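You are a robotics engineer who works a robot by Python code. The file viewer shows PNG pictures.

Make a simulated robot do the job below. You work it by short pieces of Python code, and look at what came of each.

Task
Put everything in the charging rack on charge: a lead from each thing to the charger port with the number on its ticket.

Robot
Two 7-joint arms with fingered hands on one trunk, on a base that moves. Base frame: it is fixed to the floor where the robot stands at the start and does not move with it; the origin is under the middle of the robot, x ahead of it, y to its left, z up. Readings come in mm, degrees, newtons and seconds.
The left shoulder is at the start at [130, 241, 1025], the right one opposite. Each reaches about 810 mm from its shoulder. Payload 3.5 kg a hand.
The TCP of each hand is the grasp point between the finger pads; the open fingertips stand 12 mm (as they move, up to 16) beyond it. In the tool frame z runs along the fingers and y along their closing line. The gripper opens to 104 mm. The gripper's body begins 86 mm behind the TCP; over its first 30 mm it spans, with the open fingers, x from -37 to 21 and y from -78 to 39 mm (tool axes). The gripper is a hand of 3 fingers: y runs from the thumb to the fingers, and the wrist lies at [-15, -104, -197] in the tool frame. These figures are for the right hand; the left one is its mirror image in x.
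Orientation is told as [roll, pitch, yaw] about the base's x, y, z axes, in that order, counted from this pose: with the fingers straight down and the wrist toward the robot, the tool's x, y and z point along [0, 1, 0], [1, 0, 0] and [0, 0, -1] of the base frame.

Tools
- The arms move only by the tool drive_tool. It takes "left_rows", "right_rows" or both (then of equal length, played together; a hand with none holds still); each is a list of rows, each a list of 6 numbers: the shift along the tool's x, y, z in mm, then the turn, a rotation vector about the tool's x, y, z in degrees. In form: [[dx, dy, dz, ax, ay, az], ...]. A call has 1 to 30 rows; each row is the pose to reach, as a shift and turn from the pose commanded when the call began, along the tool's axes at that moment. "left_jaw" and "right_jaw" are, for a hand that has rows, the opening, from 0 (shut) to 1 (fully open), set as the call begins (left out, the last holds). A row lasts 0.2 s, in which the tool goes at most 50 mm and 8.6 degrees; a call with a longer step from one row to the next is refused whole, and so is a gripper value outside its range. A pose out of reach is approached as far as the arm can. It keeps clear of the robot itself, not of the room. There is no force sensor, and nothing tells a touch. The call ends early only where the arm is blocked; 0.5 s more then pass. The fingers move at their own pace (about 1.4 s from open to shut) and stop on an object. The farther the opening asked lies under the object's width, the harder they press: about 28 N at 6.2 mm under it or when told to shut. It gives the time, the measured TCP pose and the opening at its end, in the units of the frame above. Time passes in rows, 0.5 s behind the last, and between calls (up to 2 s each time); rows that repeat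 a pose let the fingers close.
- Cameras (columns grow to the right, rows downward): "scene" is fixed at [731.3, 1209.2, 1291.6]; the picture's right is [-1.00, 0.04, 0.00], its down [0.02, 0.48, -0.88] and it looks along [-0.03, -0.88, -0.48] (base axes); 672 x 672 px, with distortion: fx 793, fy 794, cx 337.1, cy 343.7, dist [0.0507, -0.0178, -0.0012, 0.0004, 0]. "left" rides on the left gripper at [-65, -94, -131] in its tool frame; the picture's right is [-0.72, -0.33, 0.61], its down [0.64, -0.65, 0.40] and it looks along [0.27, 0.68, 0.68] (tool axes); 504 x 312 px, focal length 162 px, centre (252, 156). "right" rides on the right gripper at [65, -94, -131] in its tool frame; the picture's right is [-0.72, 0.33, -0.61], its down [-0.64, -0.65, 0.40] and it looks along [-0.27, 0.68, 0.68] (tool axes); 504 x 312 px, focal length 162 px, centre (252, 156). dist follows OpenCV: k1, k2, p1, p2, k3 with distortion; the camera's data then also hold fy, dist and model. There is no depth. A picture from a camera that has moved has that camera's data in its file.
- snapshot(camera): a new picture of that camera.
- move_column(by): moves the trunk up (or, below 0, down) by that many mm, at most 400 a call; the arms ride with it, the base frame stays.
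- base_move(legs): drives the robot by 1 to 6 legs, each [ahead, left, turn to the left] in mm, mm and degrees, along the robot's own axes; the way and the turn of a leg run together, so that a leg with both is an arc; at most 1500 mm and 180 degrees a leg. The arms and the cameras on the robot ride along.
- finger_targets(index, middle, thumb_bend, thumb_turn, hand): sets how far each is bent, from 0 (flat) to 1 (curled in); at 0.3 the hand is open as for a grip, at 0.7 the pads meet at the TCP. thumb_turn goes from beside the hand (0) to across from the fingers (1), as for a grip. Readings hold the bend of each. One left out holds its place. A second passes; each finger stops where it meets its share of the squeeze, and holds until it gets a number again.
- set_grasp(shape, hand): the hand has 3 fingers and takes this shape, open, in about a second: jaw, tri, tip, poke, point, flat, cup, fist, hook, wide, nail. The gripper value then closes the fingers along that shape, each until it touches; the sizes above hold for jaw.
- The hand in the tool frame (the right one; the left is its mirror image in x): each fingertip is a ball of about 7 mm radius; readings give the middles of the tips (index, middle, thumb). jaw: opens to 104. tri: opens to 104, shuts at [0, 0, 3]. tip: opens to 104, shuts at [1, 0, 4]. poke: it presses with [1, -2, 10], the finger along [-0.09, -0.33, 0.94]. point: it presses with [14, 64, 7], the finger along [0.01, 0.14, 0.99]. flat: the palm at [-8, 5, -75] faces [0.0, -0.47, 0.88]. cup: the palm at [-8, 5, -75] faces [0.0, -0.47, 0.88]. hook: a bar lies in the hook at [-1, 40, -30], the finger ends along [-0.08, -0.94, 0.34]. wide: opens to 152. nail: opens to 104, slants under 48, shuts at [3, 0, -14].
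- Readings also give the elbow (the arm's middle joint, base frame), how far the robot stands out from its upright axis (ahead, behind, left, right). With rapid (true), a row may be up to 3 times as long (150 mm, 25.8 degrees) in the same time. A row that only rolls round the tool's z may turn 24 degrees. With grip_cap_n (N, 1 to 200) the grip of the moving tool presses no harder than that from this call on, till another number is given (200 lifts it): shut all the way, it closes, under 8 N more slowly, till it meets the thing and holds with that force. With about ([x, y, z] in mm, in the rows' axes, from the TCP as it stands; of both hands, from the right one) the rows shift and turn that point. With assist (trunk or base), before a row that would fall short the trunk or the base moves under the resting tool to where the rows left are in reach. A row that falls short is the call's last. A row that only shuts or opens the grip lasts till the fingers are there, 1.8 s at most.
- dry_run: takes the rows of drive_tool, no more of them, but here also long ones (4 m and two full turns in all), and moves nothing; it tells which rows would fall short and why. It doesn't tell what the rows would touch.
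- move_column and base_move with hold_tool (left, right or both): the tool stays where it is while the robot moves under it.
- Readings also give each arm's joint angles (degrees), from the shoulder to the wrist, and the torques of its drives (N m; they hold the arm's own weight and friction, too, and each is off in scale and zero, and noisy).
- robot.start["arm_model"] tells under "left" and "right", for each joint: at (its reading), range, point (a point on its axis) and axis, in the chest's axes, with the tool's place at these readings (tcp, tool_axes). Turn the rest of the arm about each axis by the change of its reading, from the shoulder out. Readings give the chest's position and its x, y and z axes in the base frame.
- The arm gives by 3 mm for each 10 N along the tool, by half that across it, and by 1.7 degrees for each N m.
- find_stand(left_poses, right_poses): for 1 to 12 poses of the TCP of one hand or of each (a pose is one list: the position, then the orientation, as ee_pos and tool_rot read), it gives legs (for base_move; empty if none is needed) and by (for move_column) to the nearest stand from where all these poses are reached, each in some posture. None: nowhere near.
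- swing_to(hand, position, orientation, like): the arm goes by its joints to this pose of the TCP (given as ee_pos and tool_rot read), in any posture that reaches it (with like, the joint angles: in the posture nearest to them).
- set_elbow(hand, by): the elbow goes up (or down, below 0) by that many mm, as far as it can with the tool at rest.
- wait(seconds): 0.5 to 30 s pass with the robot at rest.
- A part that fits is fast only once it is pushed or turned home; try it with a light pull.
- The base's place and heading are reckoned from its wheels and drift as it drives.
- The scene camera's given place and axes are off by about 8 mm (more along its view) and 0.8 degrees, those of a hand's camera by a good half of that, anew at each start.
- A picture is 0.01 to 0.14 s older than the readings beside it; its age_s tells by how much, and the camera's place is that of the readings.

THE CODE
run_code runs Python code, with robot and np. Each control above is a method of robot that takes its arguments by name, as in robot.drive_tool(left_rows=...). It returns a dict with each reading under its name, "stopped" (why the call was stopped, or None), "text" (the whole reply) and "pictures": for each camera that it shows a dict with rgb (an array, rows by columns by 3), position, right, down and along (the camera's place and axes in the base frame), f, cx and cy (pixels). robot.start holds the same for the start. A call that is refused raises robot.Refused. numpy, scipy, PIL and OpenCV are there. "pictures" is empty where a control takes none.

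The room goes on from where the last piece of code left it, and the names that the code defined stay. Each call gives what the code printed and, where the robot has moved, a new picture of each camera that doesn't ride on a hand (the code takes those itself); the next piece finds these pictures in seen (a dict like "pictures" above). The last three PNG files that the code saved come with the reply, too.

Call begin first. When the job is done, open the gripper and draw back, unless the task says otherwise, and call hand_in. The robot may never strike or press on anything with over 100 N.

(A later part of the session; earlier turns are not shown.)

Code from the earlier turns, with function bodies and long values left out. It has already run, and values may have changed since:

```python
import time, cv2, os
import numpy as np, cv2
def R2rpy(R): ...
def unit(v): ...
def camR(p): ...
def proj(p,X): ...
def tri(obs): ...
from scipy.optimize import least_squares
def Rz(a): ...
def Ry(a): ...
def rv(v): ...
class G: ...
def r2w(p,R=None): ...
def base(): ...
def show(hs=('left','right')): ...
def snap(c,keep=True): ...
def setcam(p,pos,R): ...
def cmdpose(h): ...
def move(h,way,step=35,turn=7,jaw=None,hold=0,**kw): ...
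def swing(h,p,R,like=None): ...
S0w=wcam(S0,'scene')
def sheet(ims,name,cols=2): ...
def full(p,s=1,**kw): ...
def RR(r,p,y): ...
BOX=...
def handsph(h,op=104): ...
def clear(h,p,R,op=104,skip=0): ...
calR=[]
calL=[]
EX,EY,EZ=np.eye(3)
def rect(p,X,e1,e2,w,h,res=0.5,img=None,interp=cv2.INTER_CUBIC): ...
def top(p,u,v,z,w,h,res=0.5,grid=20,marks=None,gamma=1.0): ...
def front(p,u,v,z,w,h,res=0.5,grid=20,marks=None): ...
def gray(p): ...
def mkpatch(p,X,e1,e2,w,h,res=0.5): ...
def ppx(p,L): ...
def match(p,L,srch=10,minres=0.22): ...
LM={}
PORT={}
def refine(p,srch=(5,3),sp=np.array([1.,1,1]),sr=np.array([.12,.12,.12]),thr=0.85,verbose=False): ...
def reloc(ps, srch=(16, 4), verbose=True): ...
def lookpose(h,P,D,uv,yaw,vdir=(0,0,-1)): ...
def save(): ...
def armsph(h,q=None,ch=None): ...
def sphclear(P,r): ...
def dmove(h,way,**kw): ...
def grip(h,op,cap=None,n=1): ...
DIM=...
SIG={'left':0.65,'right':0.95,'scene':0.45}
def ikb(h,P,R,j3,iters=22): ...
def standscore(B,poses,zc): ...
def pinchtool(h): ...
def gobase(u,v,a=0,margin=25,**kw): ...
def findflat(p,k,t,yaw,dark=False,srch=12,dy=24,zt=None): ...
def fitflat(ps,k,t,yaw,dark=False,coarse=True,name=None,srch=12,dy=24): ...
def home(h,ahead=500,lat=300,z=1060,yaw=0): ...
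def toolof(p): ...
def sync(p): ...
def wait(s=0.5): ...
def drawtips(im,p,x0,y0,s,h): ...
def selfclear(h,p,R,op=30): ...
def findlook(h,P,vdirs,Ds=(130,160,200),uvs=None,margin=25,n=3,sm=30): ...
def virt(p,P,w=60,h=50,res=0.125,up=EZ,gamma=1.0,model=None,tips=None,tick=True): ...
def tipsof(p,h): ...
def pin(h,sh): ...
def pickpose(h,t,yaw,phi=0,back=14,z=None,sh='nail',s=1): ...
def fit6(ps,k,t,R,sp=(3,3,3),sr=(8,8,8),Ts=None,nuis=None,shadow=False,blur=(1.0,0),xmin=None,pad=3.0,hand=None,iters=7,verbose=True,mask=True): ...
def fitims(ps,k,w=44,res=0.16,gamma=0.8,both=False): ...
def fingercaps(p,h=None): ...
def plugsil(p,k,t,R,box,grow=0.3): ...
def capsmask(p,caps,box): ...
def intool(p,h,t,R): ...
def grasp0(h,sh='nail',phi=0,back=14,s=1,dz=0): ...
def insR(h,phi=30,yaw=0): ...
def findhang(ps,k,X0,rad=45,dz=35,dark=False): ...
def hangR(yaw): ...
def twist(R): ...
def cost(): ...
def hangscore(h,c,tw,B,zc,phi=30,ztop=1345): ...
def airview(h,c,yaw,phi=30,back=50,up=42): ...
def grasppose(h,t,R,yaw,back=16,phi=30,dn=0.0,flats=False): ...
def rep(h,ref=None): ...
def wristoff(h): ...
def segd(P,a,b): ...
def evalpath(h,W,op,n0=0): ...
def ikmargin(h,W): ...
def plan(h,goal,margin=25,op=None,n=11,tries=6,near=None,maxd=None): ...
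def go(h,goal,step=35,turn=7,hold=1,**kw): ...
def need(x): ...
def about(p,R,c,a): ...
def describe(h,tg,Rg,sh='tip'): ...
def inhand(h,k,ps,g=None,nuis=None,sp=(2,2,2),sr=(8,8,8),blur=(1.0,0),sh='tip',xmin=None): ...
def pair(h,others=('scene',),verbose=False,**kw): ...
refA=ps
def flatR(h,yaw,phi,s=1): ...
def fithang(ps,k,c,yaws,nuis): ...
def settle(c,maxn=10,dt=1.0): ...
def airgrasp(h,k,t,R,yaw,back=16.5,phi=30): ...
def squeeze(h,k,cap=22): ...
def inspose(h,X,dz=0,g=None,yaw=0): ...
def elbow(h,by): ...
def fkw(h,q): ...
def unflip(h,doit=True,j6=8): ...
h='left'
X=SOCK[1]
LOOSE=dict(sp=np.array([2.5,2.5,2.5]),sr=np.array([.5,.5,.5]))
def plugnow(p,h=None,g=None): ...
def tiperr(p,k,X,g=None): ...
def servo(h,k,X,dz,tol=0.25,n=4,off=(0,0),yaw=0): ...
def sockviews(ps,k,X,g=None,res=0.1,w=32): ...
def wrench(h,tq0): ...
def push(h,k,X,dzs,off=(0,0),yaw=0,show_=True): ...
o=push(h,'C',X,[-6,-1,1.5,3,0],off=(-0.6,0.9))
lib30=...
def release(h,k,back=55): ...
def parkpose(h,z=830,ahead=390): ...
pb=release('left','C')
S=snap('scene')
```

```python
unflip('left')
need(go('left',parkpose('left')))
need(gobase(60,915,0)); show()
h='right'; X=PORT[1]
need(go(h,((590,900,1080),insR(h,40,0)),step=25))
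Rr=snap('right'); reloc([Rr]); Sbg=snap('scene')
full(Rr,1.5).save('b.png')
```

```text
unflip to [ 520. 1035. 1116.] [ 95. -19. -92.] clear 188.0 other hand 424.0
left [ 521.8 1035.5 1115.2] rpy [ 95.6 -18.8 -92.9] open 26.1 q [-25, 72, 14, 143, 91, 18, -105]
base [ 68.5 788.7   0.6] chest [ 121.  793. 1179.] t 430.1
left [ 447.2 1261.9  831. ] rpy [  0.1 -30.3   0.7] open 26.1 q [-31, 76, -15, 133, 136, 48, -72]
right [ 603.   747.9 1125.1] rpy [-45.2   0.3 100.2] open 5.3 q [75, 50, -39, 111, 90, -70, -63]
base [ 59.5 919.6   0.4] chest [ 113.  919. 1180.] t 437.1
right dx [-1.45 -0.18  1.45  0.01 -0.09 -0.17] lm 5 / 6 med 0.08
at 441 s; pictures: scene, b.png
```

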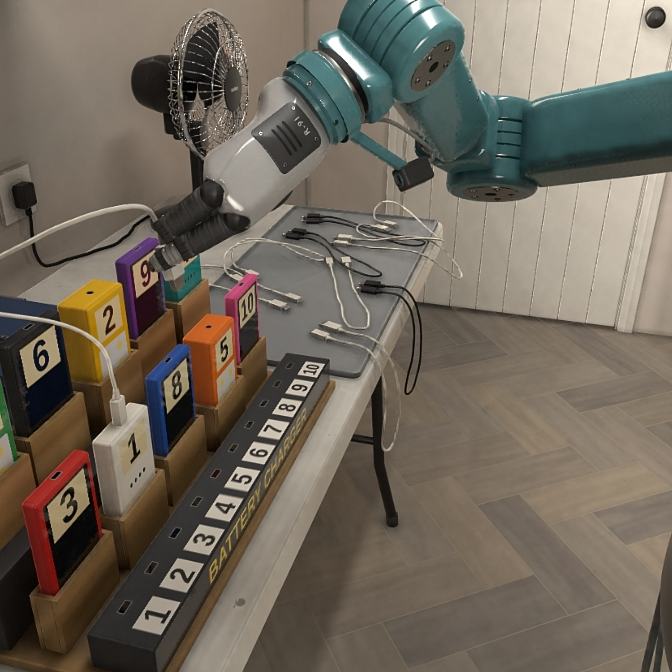

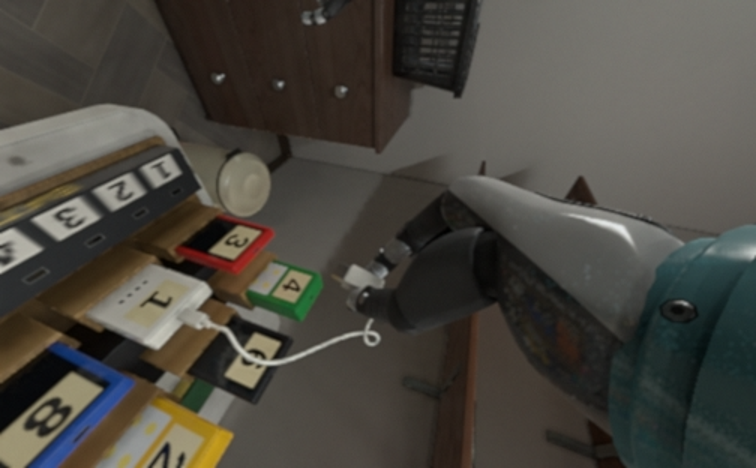

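```python
need(go(h,((590,1130,1000),insR(h,35,25)),step=20))
S1=snap('scene'); R1=snap('right')
need(go(h,((590,1080,890),insR(h,30,10)),step=20))
need(go(h,inspose(h,X,60),step=15,margin=15,hold=2)); show([h])
ps=pair(h,verbose=True,**LOOSE); sheet([full(R1,1.3),full(ps[0],1.3)],'b.png',2)
```

```text
right [615.9 973.6 869.1] rpy [-62.5  -2.5  91.6] open 5.3 q [44, 17, -63, 99, 4, -37, -33]
base [ 58.3 921.1   0.2] chest [ 112.  920. 1180.] t 451.8
right dx [-0.17  1.15 -0.71  0.13  0.01  0.22] lm 3 / 3 med 0.06
at 452 s; pictures: scene, b.png
```

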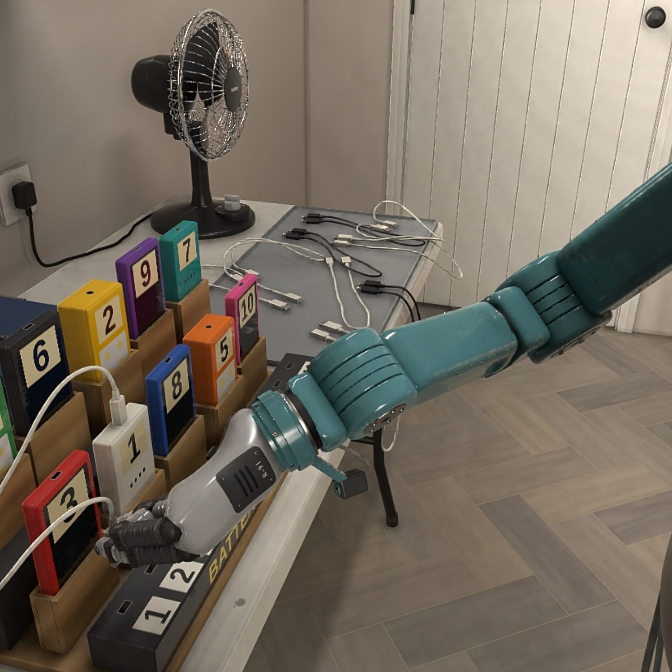

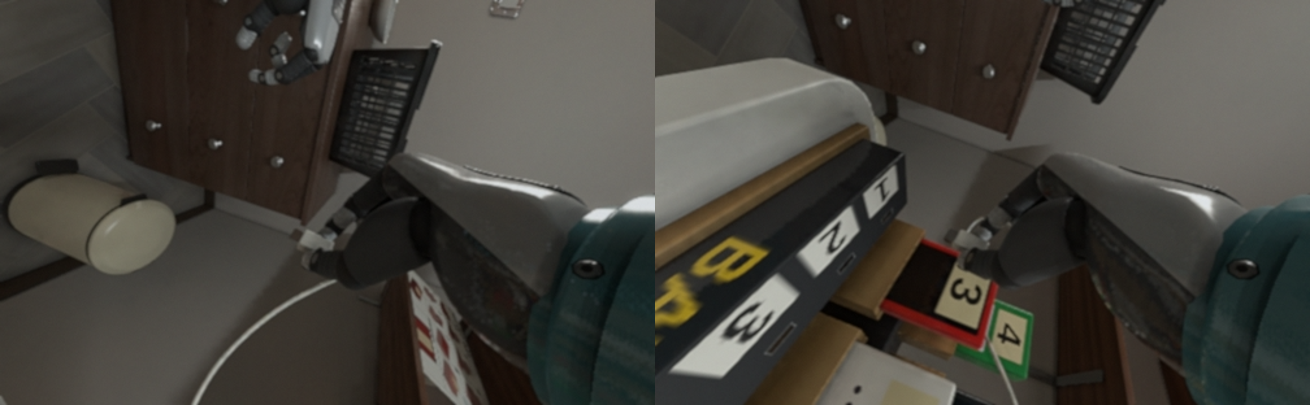

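```python
cal=calR+calL+[S0w]
extra=[p for p in G.pics if 395<p['st']['time']<401 and p['cam']!='scene' and p.get('nlm',0)>=9][:4]
def bestview(X,vs):
    L=dict(X=np.array(X,float),e1=-EY,e2=-EZ); best=(0,None)
    for p in vs:
        if (L['X']-p['position'])@p['along']<30: continue
        u,v=proj(p,X)[0]; x=u if p['cam']!='right' else 503-u
        if p['cam']!='scene' and (not(25<u<480 and 25<v<287) or (x<310 and 90<v<275) or x<260): continue
        if -unit(p['position']-X)[0]<0.45: continue
        s=ppx(p,L)[1]*(0.75 if p['cam']=='right' else 1)
        if s>best[0]: best=(s,p)
    return best
def addpatches(name,X,w,h,size,nmax,free=False):
    s,p=bestview(X,cal); o,m=rect(p,X,-EY,-EZ,w,h,0.5,gray(p)**(1/2.2))
    C=cv2.goodFeaturesToTrack(cv2.GaussianBlur(o,(0,0),2),nmax,0.04,24,blockSize=13); n=0; out=[]
    for (i,j) in ([] if C is None else C[:,0]):
        Y=np.array(X,float)-EY*(i-o.shape[1]//2)*0.5-EZ*(j-o.shape[0]//2)*0.5; L=mkpatch(p,Y,-EY,-EZ,size,size)
        ob=[(q,r[0]) for q in cal for r in [match(q,L,3,0.3)] if r and r[1]>0.9]
        if len(ob)<4: continue
        while True:
            Y2,e=tri(ob); e=np.linalg.norm(e,axis=1)
            if e.max()<0.3 or len(ob)<=4: break
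            ob.pop(e.argmax())
        if e.max()<0.3 and abs(Y2[0]-Y[0])<(3 if free else 1.0): L['X']=Y2; L['small']=True; LM['%s_%d'%(name,n)]=L; n+=1; out.append(round(Y2[0]-Y[0],1))
    print(name,round(s,2),out)
for k in [k for k in LM if '_' in k]: del LM[k]
for v in [890,830,770,710]: addpatches('F%d'%v,(577,v,768),64,14,20,4,True)
for n in range(1,11):
    T=LM['T%d'%n]['X']; addpatches('D%d'%n,T+[0,0,-10],50,58,15,7)
print(len(LM)); save()
```

```text
Traceback (most recent call last):
  File "code94", line 28, in <module>
    for v in [890,830,770,710]: addpatches('F%d'%v,(577,v,768),64,14,20,4,True)
                                ~~~~~~~~~~^^^^^^^^^^^^^^^^^^^^^^^^^^^^^^^^^^^^^
  File "code94", line 15, in addpatches
    s,p=bestview(X,cal); o,m=rect(p,X,-EY,-EZ,w,h,0.5,gray(p)**(1/2.2))
                                                      ~~~~^^^
TypeError: argument of type 'NoneType' is not iterable
at 452 s; pictures: none, as the robot has not moved
```

```python
ps_=[calR[4],calR[5],calR[6],calL[4],calL[5],calL[6],ps[0]]
sheet([front(p,577,780,768,400,44,0.3) for p in ps_],'a.png',1)
```

```text
at 452 s; pictures: a.png
```

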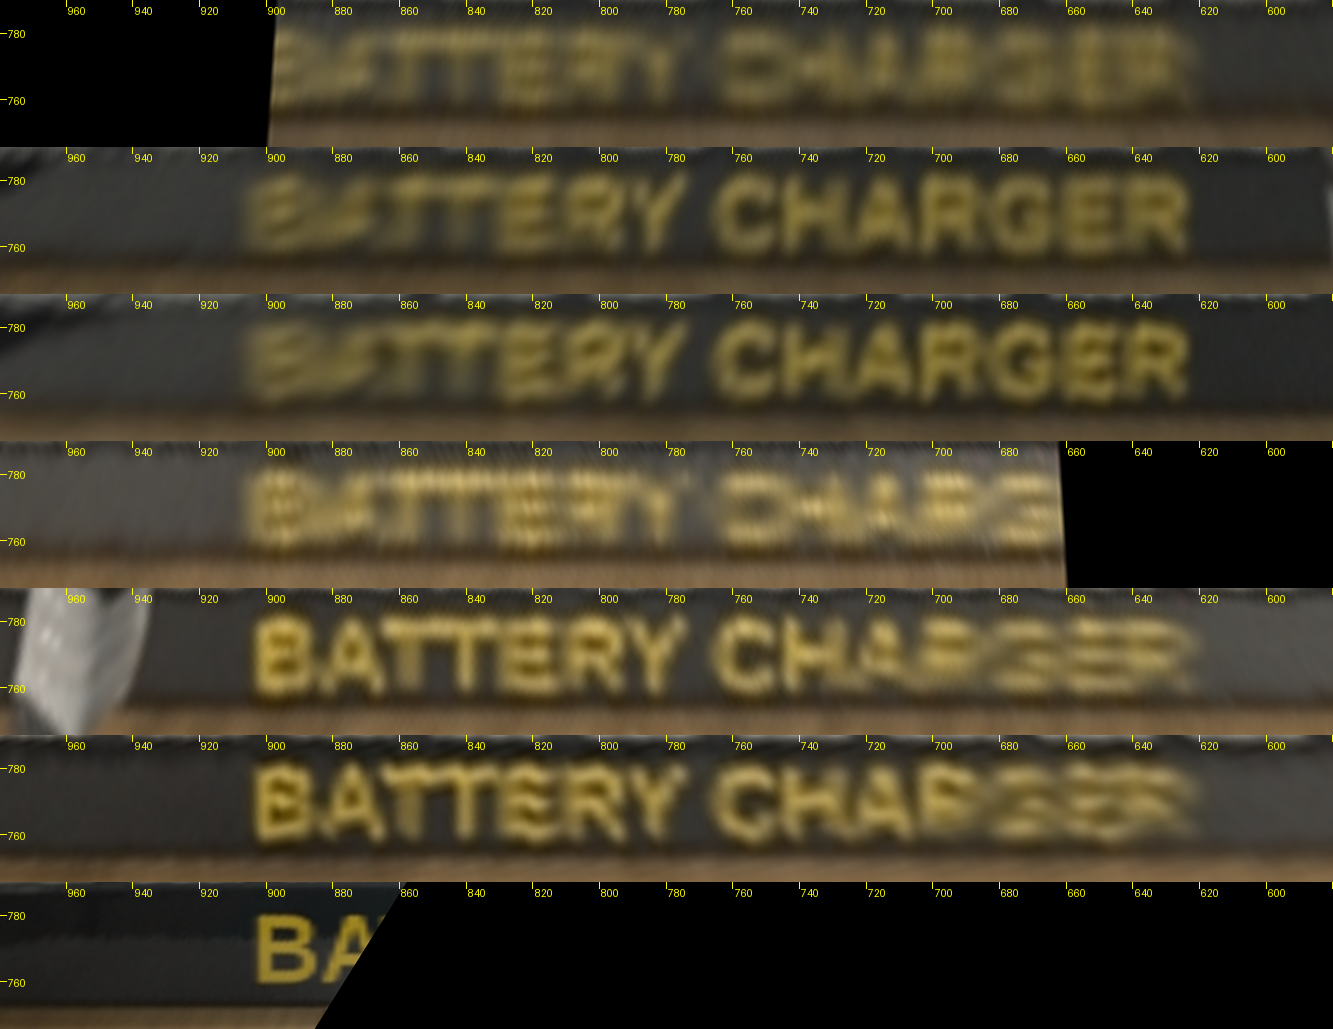

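```python
lib31=r'''
def match(p,L,srch=10,minres=0.22):
    X=L['X']; res=L['res']
    if (X-p['position'])@p['along']<30: return None
    if np.cross(L['e2'],L['e1'])@unit(p['position']-X)<0.16: return None
    u,v=proj(p,X)[0]; H,Wd=p['rgb'].shape[:2]
    if not(0<u<Wd and 0<v<H): return None
    sv=ppx(p,L)
    if sv[1]<(0.4 if L.get('small') else minres): return None
    o,m=rect(p,X,L['e1'],L['e2'],L['w']+2*srch,L['h']+2*srch,res,gray(p))
    bv=(SIG[p['cam']]+0.1)/np.sqrt(sv[0]*sv[1]); br=L.get('blur',0.7); b=max(bv,br)
    T=cv2.GaussianBlur(L['tex'],(0,0),np.sqrt(b*b-br*br+0.25)/res); o=cv2.GaussianBlur(o,(0,0),np.sqrt(b*b-bv*bv+0.25)/res)
    c=cv2.matchTemplate(o,T,cv2.TM_CCOEFF_NORMED); j,i=np.unravel_index(c.argmax(),c.shape)
    if min(i,j)==0 or i==c.shape[1]-1 or j==c.shape[0]-1: return None
    if not m[j:j+T.shape[0],i:i+T.shape[1]].all(): return None
    di=0.5*(c[j,i-1]-c[j,i+1])/(c[j,i-1]-2*c[j,i]+c[j,i+1]); dj=0.5*(c[j-1,i]-c[j+1,i])/(c[j-1,i]-2*c[j,i]+c[j+1,i])
    a=(i+di-(c.shape[1]-1)/2)*res; b=(j+dj-(c.shape[0]-1)/2)*res
    return proj(p,X+a*L['e1']+b*L['e2'])[0],float(c[j,i]),(a,b),float(np.sqrt(sv[0]*sv[1]))
def pnp(p,ob,sp=3.0,sr=0.4,sig=0.15):
    pos,R=p['position'].copy(),camR(p); X=np.array([o[0] for o in ob]); UV=np.array([o[1] for o in ob]); sg=np.array([np.hypot(0.1,0.15*o[2]) if len(o)>2 else sig for o in ob])[:,None]
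    q={k:p[k] for k in p if k not in('rgb','g')}
    def f(x):
        r=proj(setcam(q,pos+x[:3],rv(x[3:])@R),X)-UV
        rr=r/sg; f.r=rr*0.15; nr=np.linalg.norm(rr,axis=1,keepdims=True); rr=rr*np.sqrt(2*np.log1p(nr**2/2))/np.maximum(nr,1e-9)
        return np.r_[rr.ravel(),x[:3]/sp,x[3:]/sr]
    def f0(x):
        r=proj(setcam(q,pos+x[:3],rv(x[3:])@R),X)-UV
        return np.r_[(r/(3*sg)).ravel(),x[:3]/sp,x[3:]/sr]
    x=least_squares(f0,np.zeros(6),loss='soft_l1').x
    x=least_squares(f,x).x; f(x)
    setcam(p,pos+x[:3],rv(x[3:])@R); return x,np.linalg.norm(f.r,axis=1)
def refine(p,srch=(6,2.5),sp=np.array([1.5,1.5,1.5]),sr=np.array([.25,.25,.25]),thr=0.85,verbose=False):
    pos0,R0_=p['position'].copy(),camR(p); e=[]; x=np.zeros(6); p['nlm']=0
    for s in srch:
        ob=[]; nm=[]
        for n,L in LM.items():
            if L.get('small') and s>8: continue
            m=match(p,L,s)
            if m and m[1]>(0.9 if L.get('small') else thr): ob.append((L['X'],m[0],m[3])); nm.append(n)
        setcam(p,pos0,R0_)
        if len(ob)<2: return None
        x,e=pnp(p,ob,sp,sr)
    p['dx']=x; p['nlm']=int((e<0.4).sum()); p['lms']=dict(zip(nm,e))
    if verbose: print(p['cam'],'dx',x.round(2),'lm',p['nlm'],'/',len(e),'med',np.median(e).round(2))
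    return x
'''
open('lib31.py','w').write(lib31); exec(lib31)
def addone(name,p,Y,w,h,tol=1.0,small=True):
    L=mkpatch(p,Y,-EY,-EZ,w,h); sv=ppx(p,L); L['blur']=(SIG[p['cam']]+0.1)/np.sqrt(sv[0]*sv[1])
    ob=[(q,r[0]) for q in cal for r in [match(q,L,3,0.25)] if r and r[1]>0.88]
    if len(ob)<4: return None
    while True:
        Y2,e=tri(ob); e=np.linalg.norm(e,axis=1)
        if e.max()<0.3 or len(ob)<=4: break
        ob.pop(e.argmax())
    if e.max()<0.3 and abs(Y2[0]-Y[0])<tol:
        L['X']=Y2; L['small']=small; LM[name]=L; return round(float(Y2[0]-Y[0]),1)
for k in [k for k in LM if '_' in k]: del LM[k]
print([addone('F_%d'%v,calL[6] if v>715 else calR[6],np.array([577,v,770.5]),24,26,3) for v in [895,875,855,835,815,797,780,757,735,712,692,672,652,633]])
for n in range(1,11):
    X_=LM['T%d'%n]['X']+[0,0,-10]; s,p=bestview(X_,cal)
    if p is None: print(n,'none'); continue
    o,m=rect(p,X_,-EY,-EZ,56,64,0.5,gray(p)**(1/2.2)); C=cv2.goodFeaturesToTrack(cv2.GaussianBlur(o,(0,0),2),8,0.04,24,blockSize=13)
    print(n,round(s,2),[addone('D%d_%d'%(n,k),p,X_-EY*(i-o.shape[1]//2)*0.5-EZ*(j-o.shape[0]//2)*0.5,15,15,0.8) for k,(i,j) in enumerate(C[:,0])])
print(len(LM)); save()
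ps=pair(h,verbose=True,**LOOSE); print({k:round(float(v),2) for k,v in ps[0]['lms'].items()})
```

```text
[None, None, -0.2, -0.6, 0.0, 0.1, 0.0, 0.1, 0.0, 0.1, None, None, None, None]
1 0.39 [-0.0, 0.1, -0.0, -0.1]
2 0.57 [0.1, -0.3, 0.1, 0.1]
3 0.63 [0.0, -0.1, -0.2, -0.4, 0.0, 0.2, -0.0, None]
4 0.81 [0.1, None]
5 0.46 [0.1, -0.1, -0.1, 0.1, 0.2, 0.3]
6 0.66 [-0.3, 0.1, 0.1, -0.2, 0.1, -0.2, -0.1, -0.2]
7 0.33 [0.1, 0.0, -0.1, 0.1, -0.1, 0.2, -0.2]
8 0.5 [-0.0, -0.0, 0.2, -0.2, -0.1, -0.1, -0.1]
9 0.48 [-0.1, -0.1, 0.2, 0.1, -0.2, 0.1, 0.0, 0.0]
10 0.29 [-0.2, -0.5, -0.1, -0.3, -0.2, 0.1, -0.1]
87
right dx [ 0.12  1.06 -1.16  0.23 -0.05  0.28] lm 7 / 8 med 0.09
{'L1': 0.06, 'L2': 0.06, 'T4': 0.03, 'D3_1': 0.02, 'D3_2': 0.15, 'D3_3': 1.09, 'D3_5': 0.33, 'D3_6': 0.12}
at 452 s; pictures: none, as the robot has not moved
```

```python
for v in [895,875,692,672,652,633]:
    p=calL[6] if v>715 else calR[6]; L=mkpatch(p,np.array([577,v,770.5]),-EY,-EZ,24,26); sv=ppx(p,L); L['blur']=(SIG[p['cam']]+0.1)/np.sqrt(sv[0]*sv[1]); L['small']=True; LM['F_%d'%v]=L
save()
ps1=ps; ps1[1]['bg']=Sbg['rgb']; sync(ps1[0])
need(move(h,inspose(h,X,24),step=12,hold=2))
ps=pair(h,verbose=True,**LOOSE); ps[1]['bg']=Sbg['rgb']; print({k:round(float(v),2) for k,v in ps[0]['lms'].items()})
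g=inhand(h,'A',ps+ps1,sp=(1.5,1.5,1.5),sr=(6,6,6),nuis=[0,0.25,0.1,0.3])
sheet(fitims(ps+ps1,'A',both=True,w=44,res=0.14),'a.png',4)
```

```text
right dx [ 1.7   1.48 -1.09  0.19 -0.06  0.12] lm 9 / 10 med 0.13
{'L1': 0.14, 'L2': 0.13, 'T4': 0.09, 'D3_1': 0.27, 'D3_2': 0.2, 'D3_4': 0.53, 'D3_5': 0.07, 'D3_6': 0.32, 'F_895': 0.13, 'F_875': 0.07}
fit A dx [ 0.3 -0.2  1.3  1.5  0.5 -2.2 -0.   0.   0.   0.  -0.  -0. ] sd [0.34 0.5  0.52 3.11 1.2  1.35] [0.046, 0.095, 0.065, 0.079]
right pinch at (back,w,n) [16.8 -1.6 -1.3] rot (twist,pitch,yaw) [ 2.9 -1.7  0.1] tip in tool [22.57 -2.02 14.62]
at 453 s; pictures: scene, a.png
```

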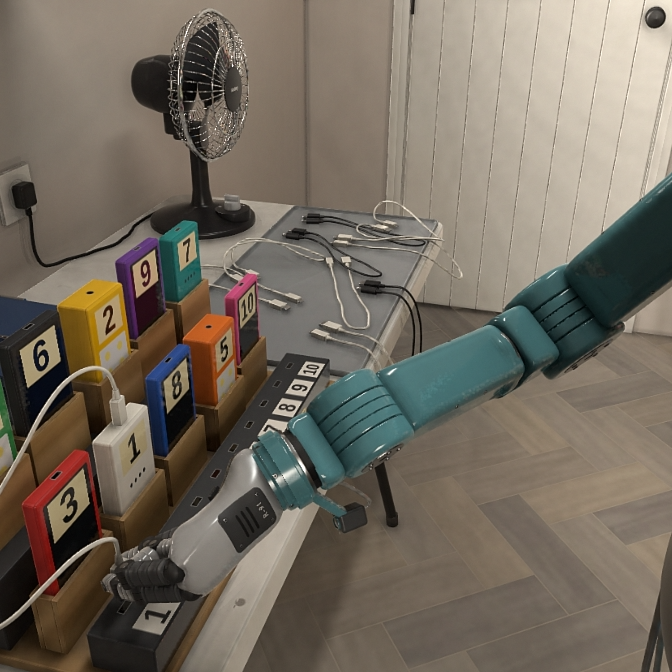

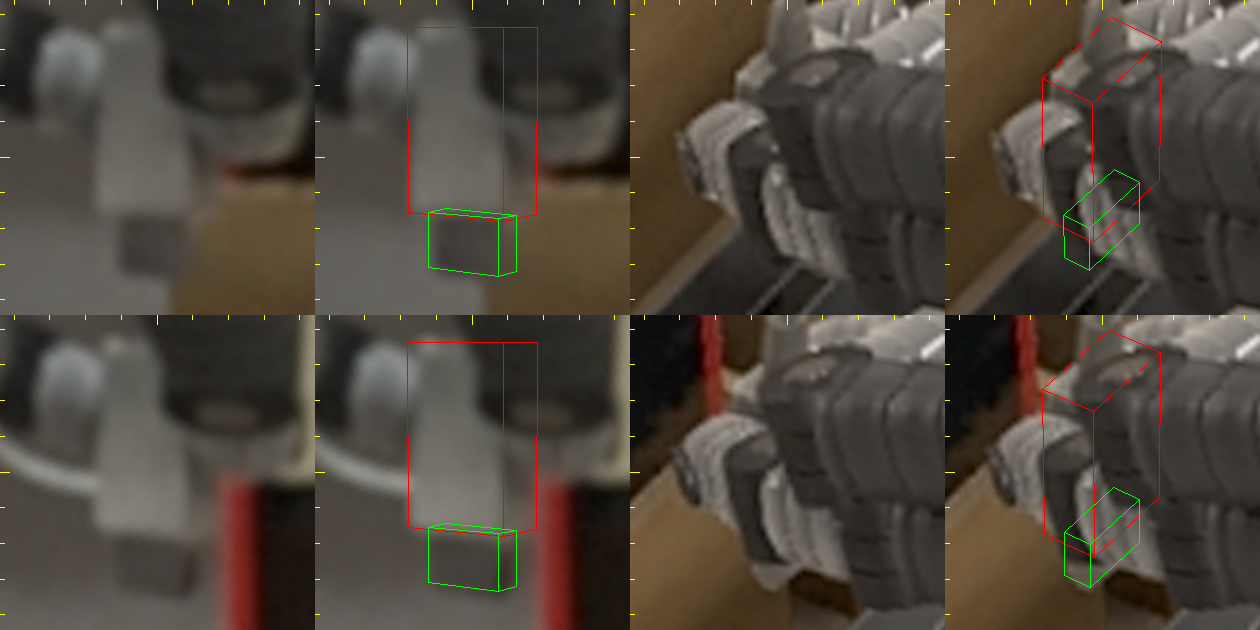

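```python
Rr441=[p for p in G.pics if p['cam']=='right' and 440<p['st']['time']<442][0]
setcam(Rr441,*r2w(*Rr441['raw'])); refine(Rr441,verbose=True,**LOOSE)
Sbg['tool_right']=toolof(Rr441); Sbg['poses']['right']=toolof(Rr441); Sbg['bg']=S0w['rgb']
use=[ps[0],Rr441,Sbg,refA[0],refA[1]]
g=inhand(h,'A',use,sp=(1.5,1.5,1.5),sr=(6,6,6),nuis=[0,0.2,0.3,0.3,0.5])
sheet(fitims(use,'A',w=40,res=0.14),'a.png',5)
```

```text
right dx [-0.98  1.03  1.61  0.01 -0.05 -0.21] lm 17 / 20 med 0.17
fit A dx [ 0.8  0.6  2.5  1.5 -1.9 -1.6  0.   0.1 -0.3 -0.1 -0.1 -0.3  0.3  0.2] sd [0.26 0.33 0.34 1.9  2.3  1.66] [0.05, 0.031, 0.09, 0.058, 0.171]
right pinch at (back,w,n) [17.3 -2.3 -1.7] rot (twist,pitch,yaw) [ 3.  -4.1  0.7] tip in tool [23.6  -2.93 13.49]
at 453 s; pictures: a.png
```

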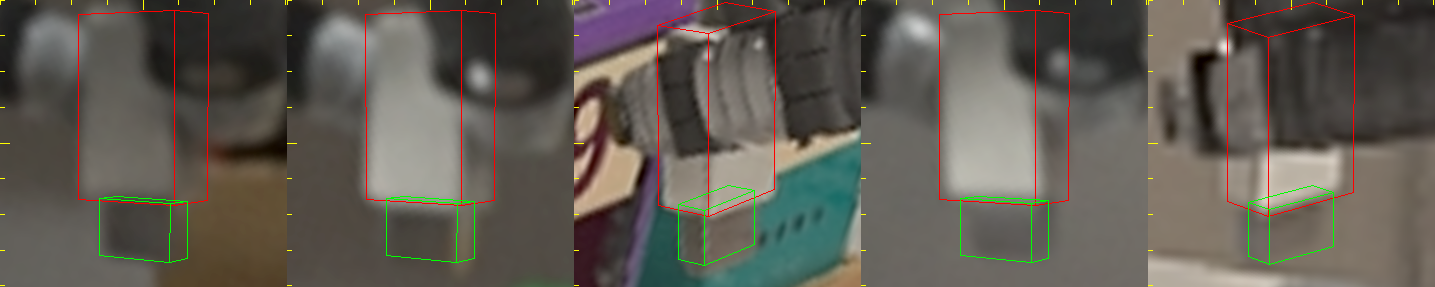

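```python
grip('left',4,n=2)
try: swing('left',np.array([500,1270,1000.]),RR(0,-15,0),like=[80,50,-55,125,60,-90,55])
except robot.Refused as e: print(e)
show(['left'])
def vd(az,el): return Rz(az)@Ry(el)@EX
t0=time.time()
c=findlook('left',X+[0,0,10],[vd(a,e) for a in(-50,-70,-90) for e in(8,18)],Ds=(130,170),uvs=[(430,70),(420,150),(340,60),(430,240)],n=8,margin=25,sm=25)
for x in c: print(x[0].round(0),R2rpy(x[1]).round(0),x[2],clear('left',x[0],x[1],10),round(selfclear('left',x[0],x[1])))
print(time.time()-t0)
```

```text
left [ 498.8 1269.1  999.7] rpy [ -0.2 -14.9  -0.1] open 5.8 q [48, 98, -45, 140, 43, -50, 66]
base [ 58.3 921.1   0.2] chest [ 112.  921. 1178.] t 458.4
[496. 938. 778.] [  85.   47. -170.] {'D': 130, 'uv': (430, 240), 'yaw': 150, 'vd': [0.34, -0.93, -0.14], 'm': 25} (43, 'table', 0) 28
[496. 941. 778.] [  99.   67. -165.] {'D': 130, 'uv': (420, 150), 'yaw': 135, 'vd': [0.33, -0.89, -0.31], 'm': 25} (27, 'table', 8) 30
[ 677. 1119.  776.] [-12. -29.  -3.] {'D': 170, 'uv': (430, 70), 'yaw': -15, 'vd': [0.61, -0.73, -0.31], 'm': 25} (56, 'table', 1) 43
[ 658. 1116.  744.] [-22. -18.   5.] {'D': 170, 'uv': (430, 70), 'yaw': 0, 'vd': [0.61, -0.73, -0.31], 'm': 25} (45, 'table', 1) 44
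[ 690. 1115.  812.] [  1. -38. -15.] {'D': 170, 'uv': (430, 70), 'yaw': -30, 'vd': [0.61, -0.73, -0.31], 'm': 25} (74, 'table', 1) 42
[ 633. 1107.  716.] [-30.  -6.  11.] {'D': 170, 'uv': (430, 70), 'yaw': 15, 'vd': [0.61, -0.73, -0.31], 'm': 25} (35, 'table', 1) 44
[ 689. 1116.  799.] [ -8. -46. -10.] {'D': 170, 'uv': (430, 70), 'yaw': -30, 'vd': [0.64, -0.76, -0.14], 'm': 25} (65, 'table', 1) 55
[ 696. 1104.  848.] [ 18. -45. -31.] {'D': 170, 'uv': (430, 70), 'yaw': -45, 'vd': [0.61, -0.73, -0.31], 'm': 25} (75, 'front', 6) 42
0.7253129482269287
at 458 s; pictures: scene
```

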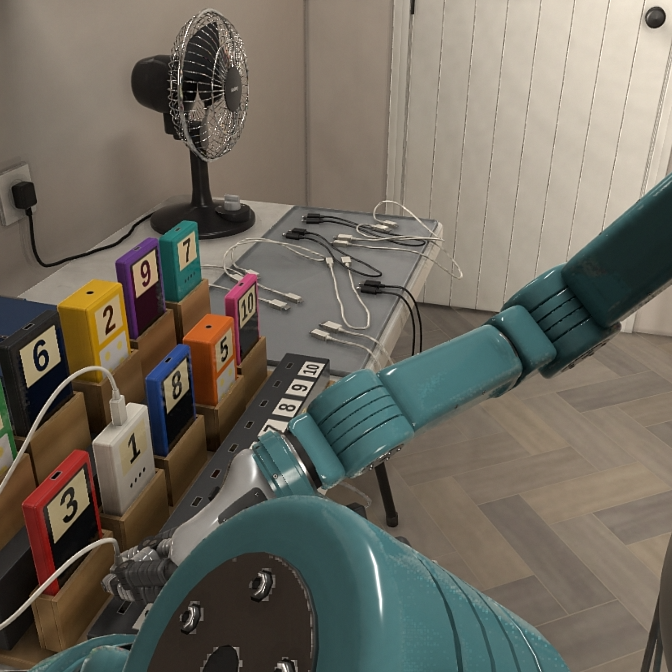

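```python
saveBOX=dict(BOX)
BOX['table']=((533,-165,690),(1135,2000,741)); BOX['clutter']=((575,0,740),(900,2000,1000))
P=X+[0,0,12]; C=[]
pr,Rr_=inspose('right',X,5); Q,s_=handsph('right',20); Q=Q@Rr_.T+pr; A_,a_=armsph('right'); Q=np.vstack([Q,A_,Q+[0,0,30]]); s_=np.r_[s_,a_,s_]
Ph,rh=handsph('left',10)
for az in (-30,-40,-50,-60,-70):
  for el in (5,12,20):
    for D in (140,170,200,240):
      for uv in [(440,50),(450,150),(340,50),(440,260),(350,150),(260,45),(170,45),(350,280)]:
        for yaw in range(-180,180,15):
            p,R=lookpose('left',P,D,uv,yaw,vd(az,el)); PP=Ph@R.T+p
            cl=sphclear(PP,rh)[0]
            if cl<25: continue
            sc=(np.linalg.norm(PP[:,None]-Q[None],axis=2)-rh[:,None]-s_[None]).min()
            if sc<45: continue
            r2=((uv[0]-252)**2+(uv[1]-156)**2)/162**2; C.append((p,R,az,el,D,uv,cl,round(sc),D/162/(1+r2)**0.75))
BOX.clear(); BOX.update(saveBOX)
m=ikmargin('left',[(c[0],c[1]) for c in C]); print(len(C),(m>15).sum())
sc=np.array([c[8]/abs(np.sin(np.radians(33-c[2]))) if mm>15 else 9 for c,mm in zip(C,m)])
for i in np.argsort(sc)[:14]: c=C[i]; print((c[0]-X).round(0),R2rpy(c[1]).round(0),c[2:8],round(c[8],2),round(m[i]))
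```

```text
309 285
[-156.  -27.  -43.] [-144.   69.  -55.] (-50, 5, 170, (440, 50), 32, 55) 0.49 25
[-160.  -23.  -34.] [-146.   76.  -57.] (-50, 12, 170, (440, 50), 36, 48) 0.49 25
[-146.  -50.  -53.] [-132.   69.  -34.] (-40, 5, 170, (440, 50), 28, 49) 0.49 25
[-126.  -20.  -69.] [-134.   83.  -28.] (-50, 5, 170, (450, 150), 25, 58) 0.53 25
[-131.  -12.  -62.] [-48.  87.  57.] (-50, 12, 170, (450, 150), 32, 51) 0.53 25
[-142.  -29.  -31.] [ 109.   78. -143.] (-50, 12, 170, (450, 150), 39, 48) 0.53 25
[-138.  -34.  -38.] [ 139.   76. -113.] (-50, 5, 170, (450, 150), 40, 50) 0.53 25
[-132.  -45.  -46.] [ 103.   85. -140.] (-40, 12, 170, (450, 150), 34, 47) 0.53 23
[-127.  -51.  -52.] [159.  81. -84.] (-40, 5, 170, (450, 150), 28, 50) 0.53 25
[-177.   23.  -30.] [-156.   68.  -75.] (-60, 5, 200, (440, 50), 30, 88) 0.57 25
[-182.   15.   21.] [ 162.   65. -112.] (-60, 12, 200, (440, 50), 30, 57) 0.57 25
[-181.   13.   37.] [ 143.   69. -129.] (-60, 20, 200, (440, 50), 26, 46) 0.57 25
[-180.   29.    1.] [ 173.   81. -106.] (-60, 20, 200, (440, 50), 25, 69) 0.57 25
[-179.   27.  -16.] [-164.   75.  -83.] (-60, 12, 200, (440, 50), 28, 79) 0.57 25
at 458 s; pictures: none, as the robot has not moved
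```

```python
i=[i for i,c in enumerate(C) if c[2:6]==(-60,12,200,(440,50)) and abs(c[0][2]-X[2]+16)<2][0]
G.eye=(C[i][0]-X,C[i][1]); print(G.eye)
def eyepose(X): return X+G.eye[0],G.eye[1]
pe,Re=eyepose(X)
need(go('left',(pe+[-20,130,40],Re),margin=30)); need(dmove('left',(pe,Re),hold=2,step=20)); show()
ps=pair(h,('left',),verbose=True,**LOOSE)
g=inhand(h,'A',ps,sp=(1.5,1.5,1.5),sr=(6,6,6),nuis=[0,0.2])
sheet(fitims(ps,'A',both=True,w=44,res=0.14),'a.png',4); full(ps[1],1.6).save('b.png')
```

```text
(array([-178.95,   26.51,  -16.16]), array([[-0.99,  0.03, -0.16],
       [ 0.15, -0.26, -0.95],
       [-0.07, -0.96,  0.25]]))
left [443.6 999.9 774.1] rpy [-163.8   74.9  -82.8] open 5.8 q [37, 42, -67, 79, 132, -53, 66]
right [617.4 970.5 831.9] rpy [-62.1  -1.9  90.9] open 5.3 q [41, 16, -63, 93, 0, -32, -32]
base [ 58.3 921.1   0.2] chest [ 111.  921. 1180.] t 467.0
right dx [ 1.53  1.59 -1.05  0.18 -0.05  0.1 ] lm 9 / 10 med 0.14
fit A dx [ -1.    0.7   1.2   4.3 -11.    4.8  -0.   -0.1] sd [0.34 0.55 0.38 2.61 2.88 2.54] [0.064, 0.084]
right pinch at (back,w,n) [15.6 -0.5  2.1] rot (twist,pitch,yaw) [  5.9 -13.3   7. ] tip in tool [21.87 -3.73 12.67]
at 467 s; pictures: scene, a.png, b.png
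```

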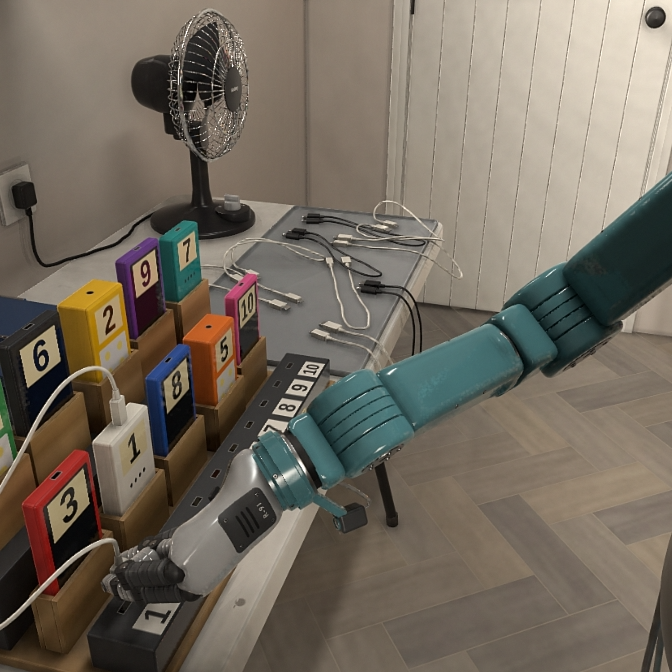

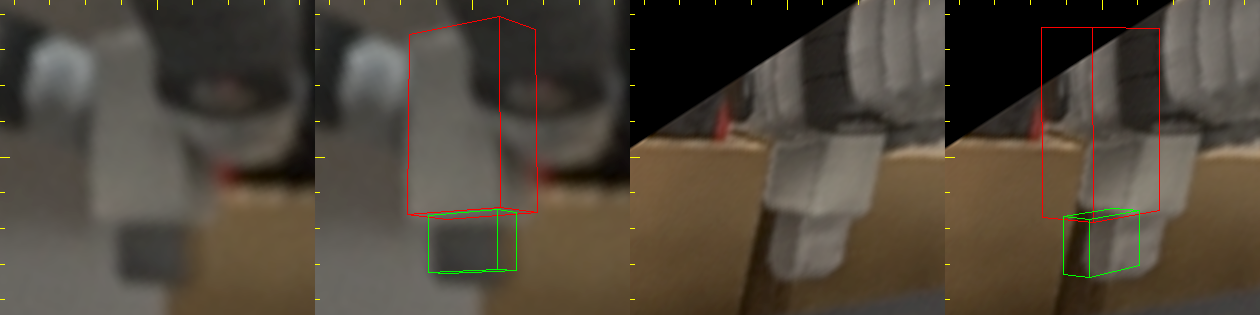

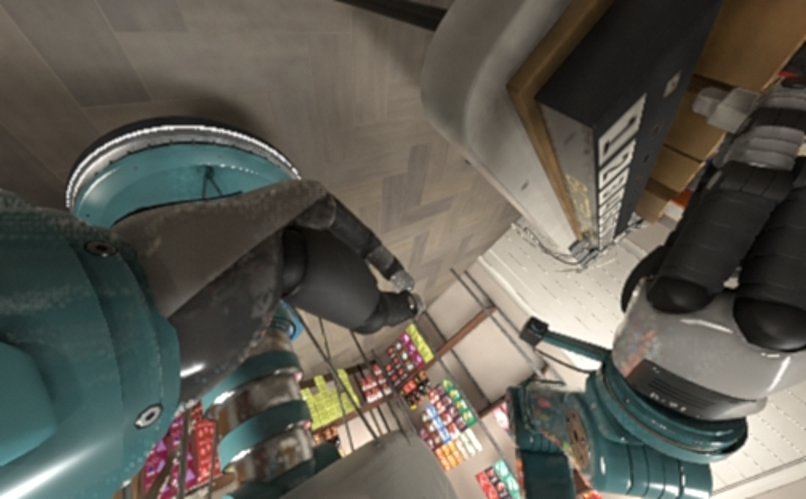

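```python
L=ps[1]
for n in ['L1','L2','L3','L4']:
    print(n,match(L,LM[n],10),ppx(L,LM[n]),unit(L['position']-LM[n]['X'])[2])
sheet([top(L,600,930,789.1,170,80,0.2,20,marks=[PORT[1],PORT[2],LM['L1']['X'],LM['L2']['X']])],'a.png',1); print(L['position'])
```

```text
L1 (array([386.68,  84.07]), 0.9182455539703369, (np.float64(7.413306228816509), np.float64(0.6186771839857101)), 0.7246739191105713) [1.52 0.34] 0.28515156852098067
L2 (array([384.27, 104.12]), 0.8690364956855774, (np.float64(9.048070974647999), np.float64(0.8524801135063171)), 0.5134508673750299) [1.16 0.23] 0.23489245764431668
L3 None [0.93 0.16] 0.19894580899784642
L4 None [0.78 0.12] 0.17211822260195167
[ 522.82 1143.61  844.52]
at 467 s; pictures: a.png
```

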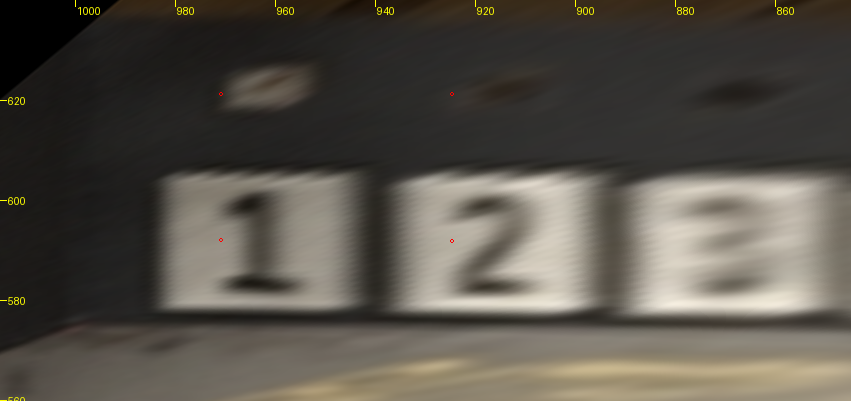

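```python
LOOSE['srch']=(13,5,2.5)
ps=pair(h,('left',),verbose=True,**LOOSE); print(ps[1]['lms'])
g=inhand(h,'A',ps,sp=(2,2,2),sr=(5,5,5),nuis=[0,0.25],blur=(1.5,0.7,0))
sheet(fitims(ps,'A',both=True,w=44,res=0.14),'a.png',4)
```

```text
right dx [ 1.55  1.57 -1.06  0.19 -0.05  0.1 ] lm 9 / 10 med 0.14
Traceback (most recent call last):
  File "code103", line 3, in <module>
    ps=pair(h,('left',),verbose=True,**LOOSE); print(ps[1]['lms'])
                                                     ~~~~~^^^^^^^
KeyError: 'lms'
at 467 s; pictures: none, as the robot has not moved
```

```python
lib32=r'''
def ablur(im,V,s,res):
    s=np.maximum(s,0.5)/res; n=int(min(3*s.max(),24))+1; X,Y=np.meshgrid(np.arange(-n,n+1),np.arange(-n,n+1))
    K=np.exp(-0.5*(((X*V[0,0]+Y*V[0,1])/s[0])**2+((X*V[1,0]+Y*V[1,1])/s[1])**2)); return cv2.filter2D(im,-1,(K/K.sum()).astype(np.float32),borderType=cv2.BORDER_REPLICATE)
def match(p,L,srch=10,minres=0.15):
    X=L['X']; res=L['res']
    if (X-p['position'])@p['along']<30: return None
    if np.cross(L['e2'],L['e1'])@unit(p['position']-X)<0.13: return None
    a=proj(p,[X,X+L['e1'],X+L['e2']]); u,v=a[0]; H,Wd=p['rgb'].shape[:2]
    if not(0<u<Wd and 0<v<H): return None
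    J=np.array([a[1]-a[0],a[2]-a[0]]).T; _,sv,V=np.linalg.svd(J)
    if sv[1]<(0.35 if L.get('small') else minres) or sv[0]<0.28: return None
    o,m=rect(p,X,L['e1'],L['e2'],L['w']+2*srch,L['h']+2*srch,res,gray(p))
    bv=(SIG[p['cam']]+0.1)/sv; br=L.get('blur',0.7); b=np.maximum(bv,br)
    T=ablur(L['tex'],V,np.sqrt(b*b-br*br+0.25),res); o=ablur(o,V,np.sqrt(b*b-bv*bv+0.25),res)
    c=cv2.matchTemplate(o,T,cv2.TM_CCOEFF_NORMED); j,i=np.unravel_index(c.argmax(),c.shape)
    if min(i,j)==0 or i==c.shape[1]-1 or j==c.shape[0]-1: return None
    if not m[j:j+T.shape[0],i:i+T.shape[1]].all(): return None
    g=np.array([c[j,i+1]-c[j,i-1],c[j+1,i]-c[j-1,i]])/2; xy=(c[j+1,i+1]+c[j-1,i-1]-c[j+1,i-1]-c[j-1,i+1])/4
    Hs=np.array([[c[j,i-1]-2*c[j,i]+c[j,i+1],xy],[xy,c[j-1,i]-2*c[j,i]+c[j+1,i]]]); di,dj=np.clip(-np.linalg.solve(Hs-1e-7*np.eye(2),g),-1,1)
    a=(i+di-(c.shape[1]-1)/2)*res; b=(j+dj-(c.shape[0]-1)/2)*res
    return proj(p,X+a*L['e1']+b*L['e2'])[0],float(c[j,i]),(a,b),float(np.sqrt(sv[0]*sv[1]))
def refine(p,srch=(6,2.5),sp=np.array([1.5,1.5,1.5]),sr=np.array([.25,.25,.25]),thr=0.85,verbose=False):
    pos0,R0_=p['position'].copy(),camR(p); x=None; p['nlm']=0
    for s in srch:
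        ob=[]; nm=[]
        for n,L in LM.items():
            if L.get('small') and s>8: continue
            m=match(p,L,s)
            if m and m[1]>(0.9 if L.get('small') else thr): ob.append((L['X'],m[0],m[3])); nm.append(n)
        if len(ob)<2: continue
        setcam(p,pos0,R0_); x,e=pnp(p,ob,sp,sr); p['dx']=x; p['nlm']=int((e<0.4).sum()); p['lms']={a:round(float(b),2) for a,b in zip(nm,e)}
    if verbose: print(p['cam'],'no landmarks' if x is None else 'dx %s lm %d/%d med %.2f'%(x.round(2),p['nlm'],len(e),np.median(e)))
    return x
'''
open('lib32.py','w').write(lib32); exec(lib32)
ps=pair(h,('left',),verbose=True,**LOOSE); print(ps[1].get('lms'))
g=inhand(h,'A',ps,sp=(2,2,2),sr=(5,5,5),nuis=[0,0.25],blur=(1.5,0.7,0))
sheet(fitims(ps,'A',both=True,w=44,res=0.14),'a.png',4)
```

```text
right dx [ 1.54  1.71 -1.1   0.13 -0.07  0.06] lm 8/10 med 0.15
left dx [ 1.84  1.44 -1.86 -0.04  0.02  0.28] lm 3/3 med 0.06
{'L1': 0.02, 'L2': 0.08, 'L3': 0.06}
fit A dx [-0.8  0.8  1.7  0.8 -1.1 -1.5 -0.  -0.1] sd [0.31 0.57 0.39 1.71 2.18 2.07] [0.065, 0.061]
right pinch at (back,w,n) [15.7 -2.3 -1.2] rot (twist,pitch,yaw) [ 2.3 -3.3  0.8] tip in tool [21.77 -3.05 13.55]
at 467 s; pictures: a.png
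```

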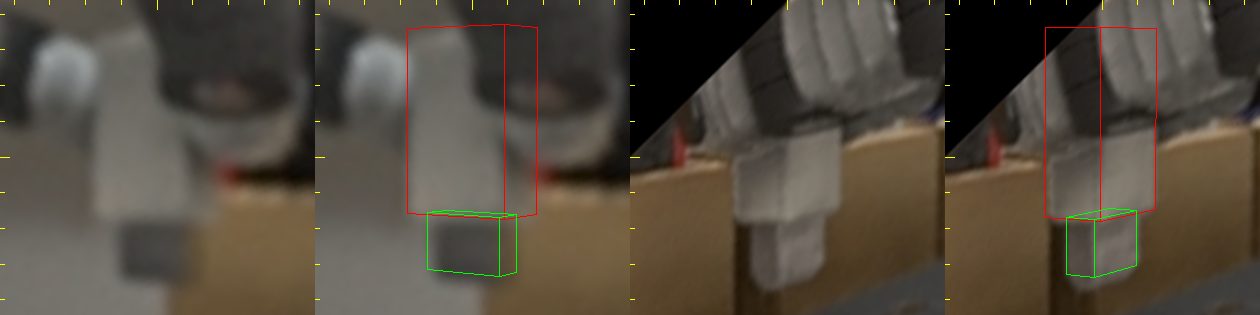

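```python
DIM['A']['Ls']=8.7
G.g[h]=inhand(h,'A',ps,g,sp=(2,2,2),sr=(4,4,4),nuis=[0,0.25],blur=(0.7,0))
servo(h,'A',X,17); p=servo(h,'A',X,10.8)
ps=pair(h,('left',),verbose=True,**LOOSE)
g=inhand(h,'A',ps,sp=(1,1,1),sr=(2,2,2),nuis=[0,0.2],blur=(0.7,0)); print(tiperr(ps[0],'A',X,g))
sheet(sockviews(ps,'A',X,g),'a.png',4)
```

```text
fit A dx [-0.1  0.1 -0.   0.1  0.2  0.5 -0.  -0. ] sd [0.29 0.54 0.38 1.66 1.92 1.79] [0.062, 0.057]
right pinch at (back,w,n) [15.6 -2.3 -1.2] rot (twist,pitch,yaw) [ 2.4 -3.2  1.2] tip in tool [21.66 -3.25 13.51]
servo err [ 0.06 -0.04  0.09] [-0.   0.3  0.2] lm 7 it 4
servo err [-0.16 -0.2  -0.12] [-0.3  0.2 -0.2] lm 8 it 4
right dx [-0.59  2.46 -0.94  0.16 -0.14 -0.02] lm 8/10 med 0.20
left dx [ 1.89  1.45 -1.88 -0.03  0.02  0.26] lm 3/3 med 0.07
fit A dx [-0.2 -0.5 -0.2 -0.8  0.2  0.3 -0.   0. ] sd [0.32 0.61 0.43 1.56 1.74 1.58] [0.064, 0.062]
right pinch at (back,w,n) [15.4 -1.8 -1.1] rot (twist,pitch,yaw) [ 1.6 -3.   1.5] tip in tool [21.43 -2.83 13.63]
(array([0.11, 0.22, 2.12]), array([-0.66, -0.05,  0.59]))
at 473 s; pictures: scene, a.png
```

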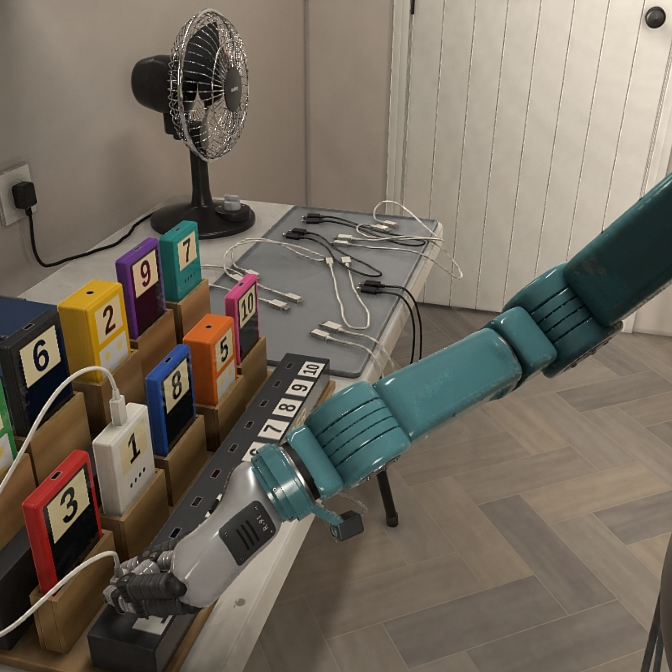

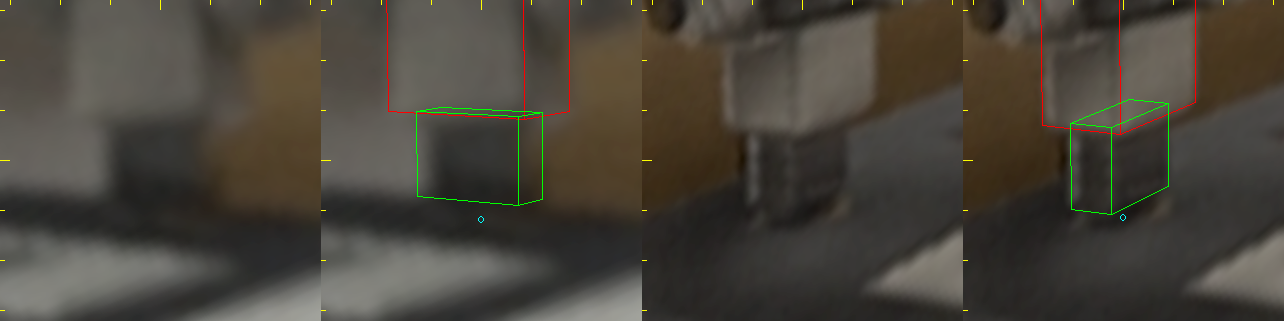

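```python
G.tq0=np.array(G.st[h+'_joint torques']); eyes=[]
for dz in [8,5.5,3,0.5,-2]:
    o=push(h,'A',X,[dz]); L=snap('left'); setcam(L,ps[1]['position'],camR(ps[1])); eyes.append(L)
sheet([virt(p,X+[0,0,8],32,32,0.12,gamma=0.7) for p in eyes],'a.png',5)
```

```text
cmd 8.0 is 8.40 xy [1.63 0.68] rot [ 0.2 -0.6  0.6] F [-1.5 -0.5  2.6] lm 7 [1.1, 10.3, 5.3] [-1.3, -14.0, 3.2]
cmd 5.5 is 6.67 xy [-1.05  1.13] rot [ 0.3 -0.   0.3] F [-0.9  0.1  3.1] lm 8 [1.1, 10.3, 5.3] [-2.4, -13.6, 3.6]
cmd 3.0 is 5.76 xy [-1.17  1.67] rot [ 0.4 -0.   0.4] F [0.3 1.9 4.4] lm 8 [1.1, 10.3, 5.3] [-2.4, -13.6, 3.6]
cmd 0.5 is 4.86 xy [-0.76  1.34] rot [ 0.4 -0.1  0.4] F [-1.2  0.8  8. ] lm 7 [1.1, 10.3, 5.3] [-1.7, -12.9, 2.7]
cmd -2.0 is 4.08 xy [0.29 1.45] rot [ 0.6 -0.6  0.5] F [1.7 3.2 8.3] lm 7 [0.8, 10.9, 5.1] [-1.7, -12.9, 2.7]
at 476 s; pictures: scene, a.png
```

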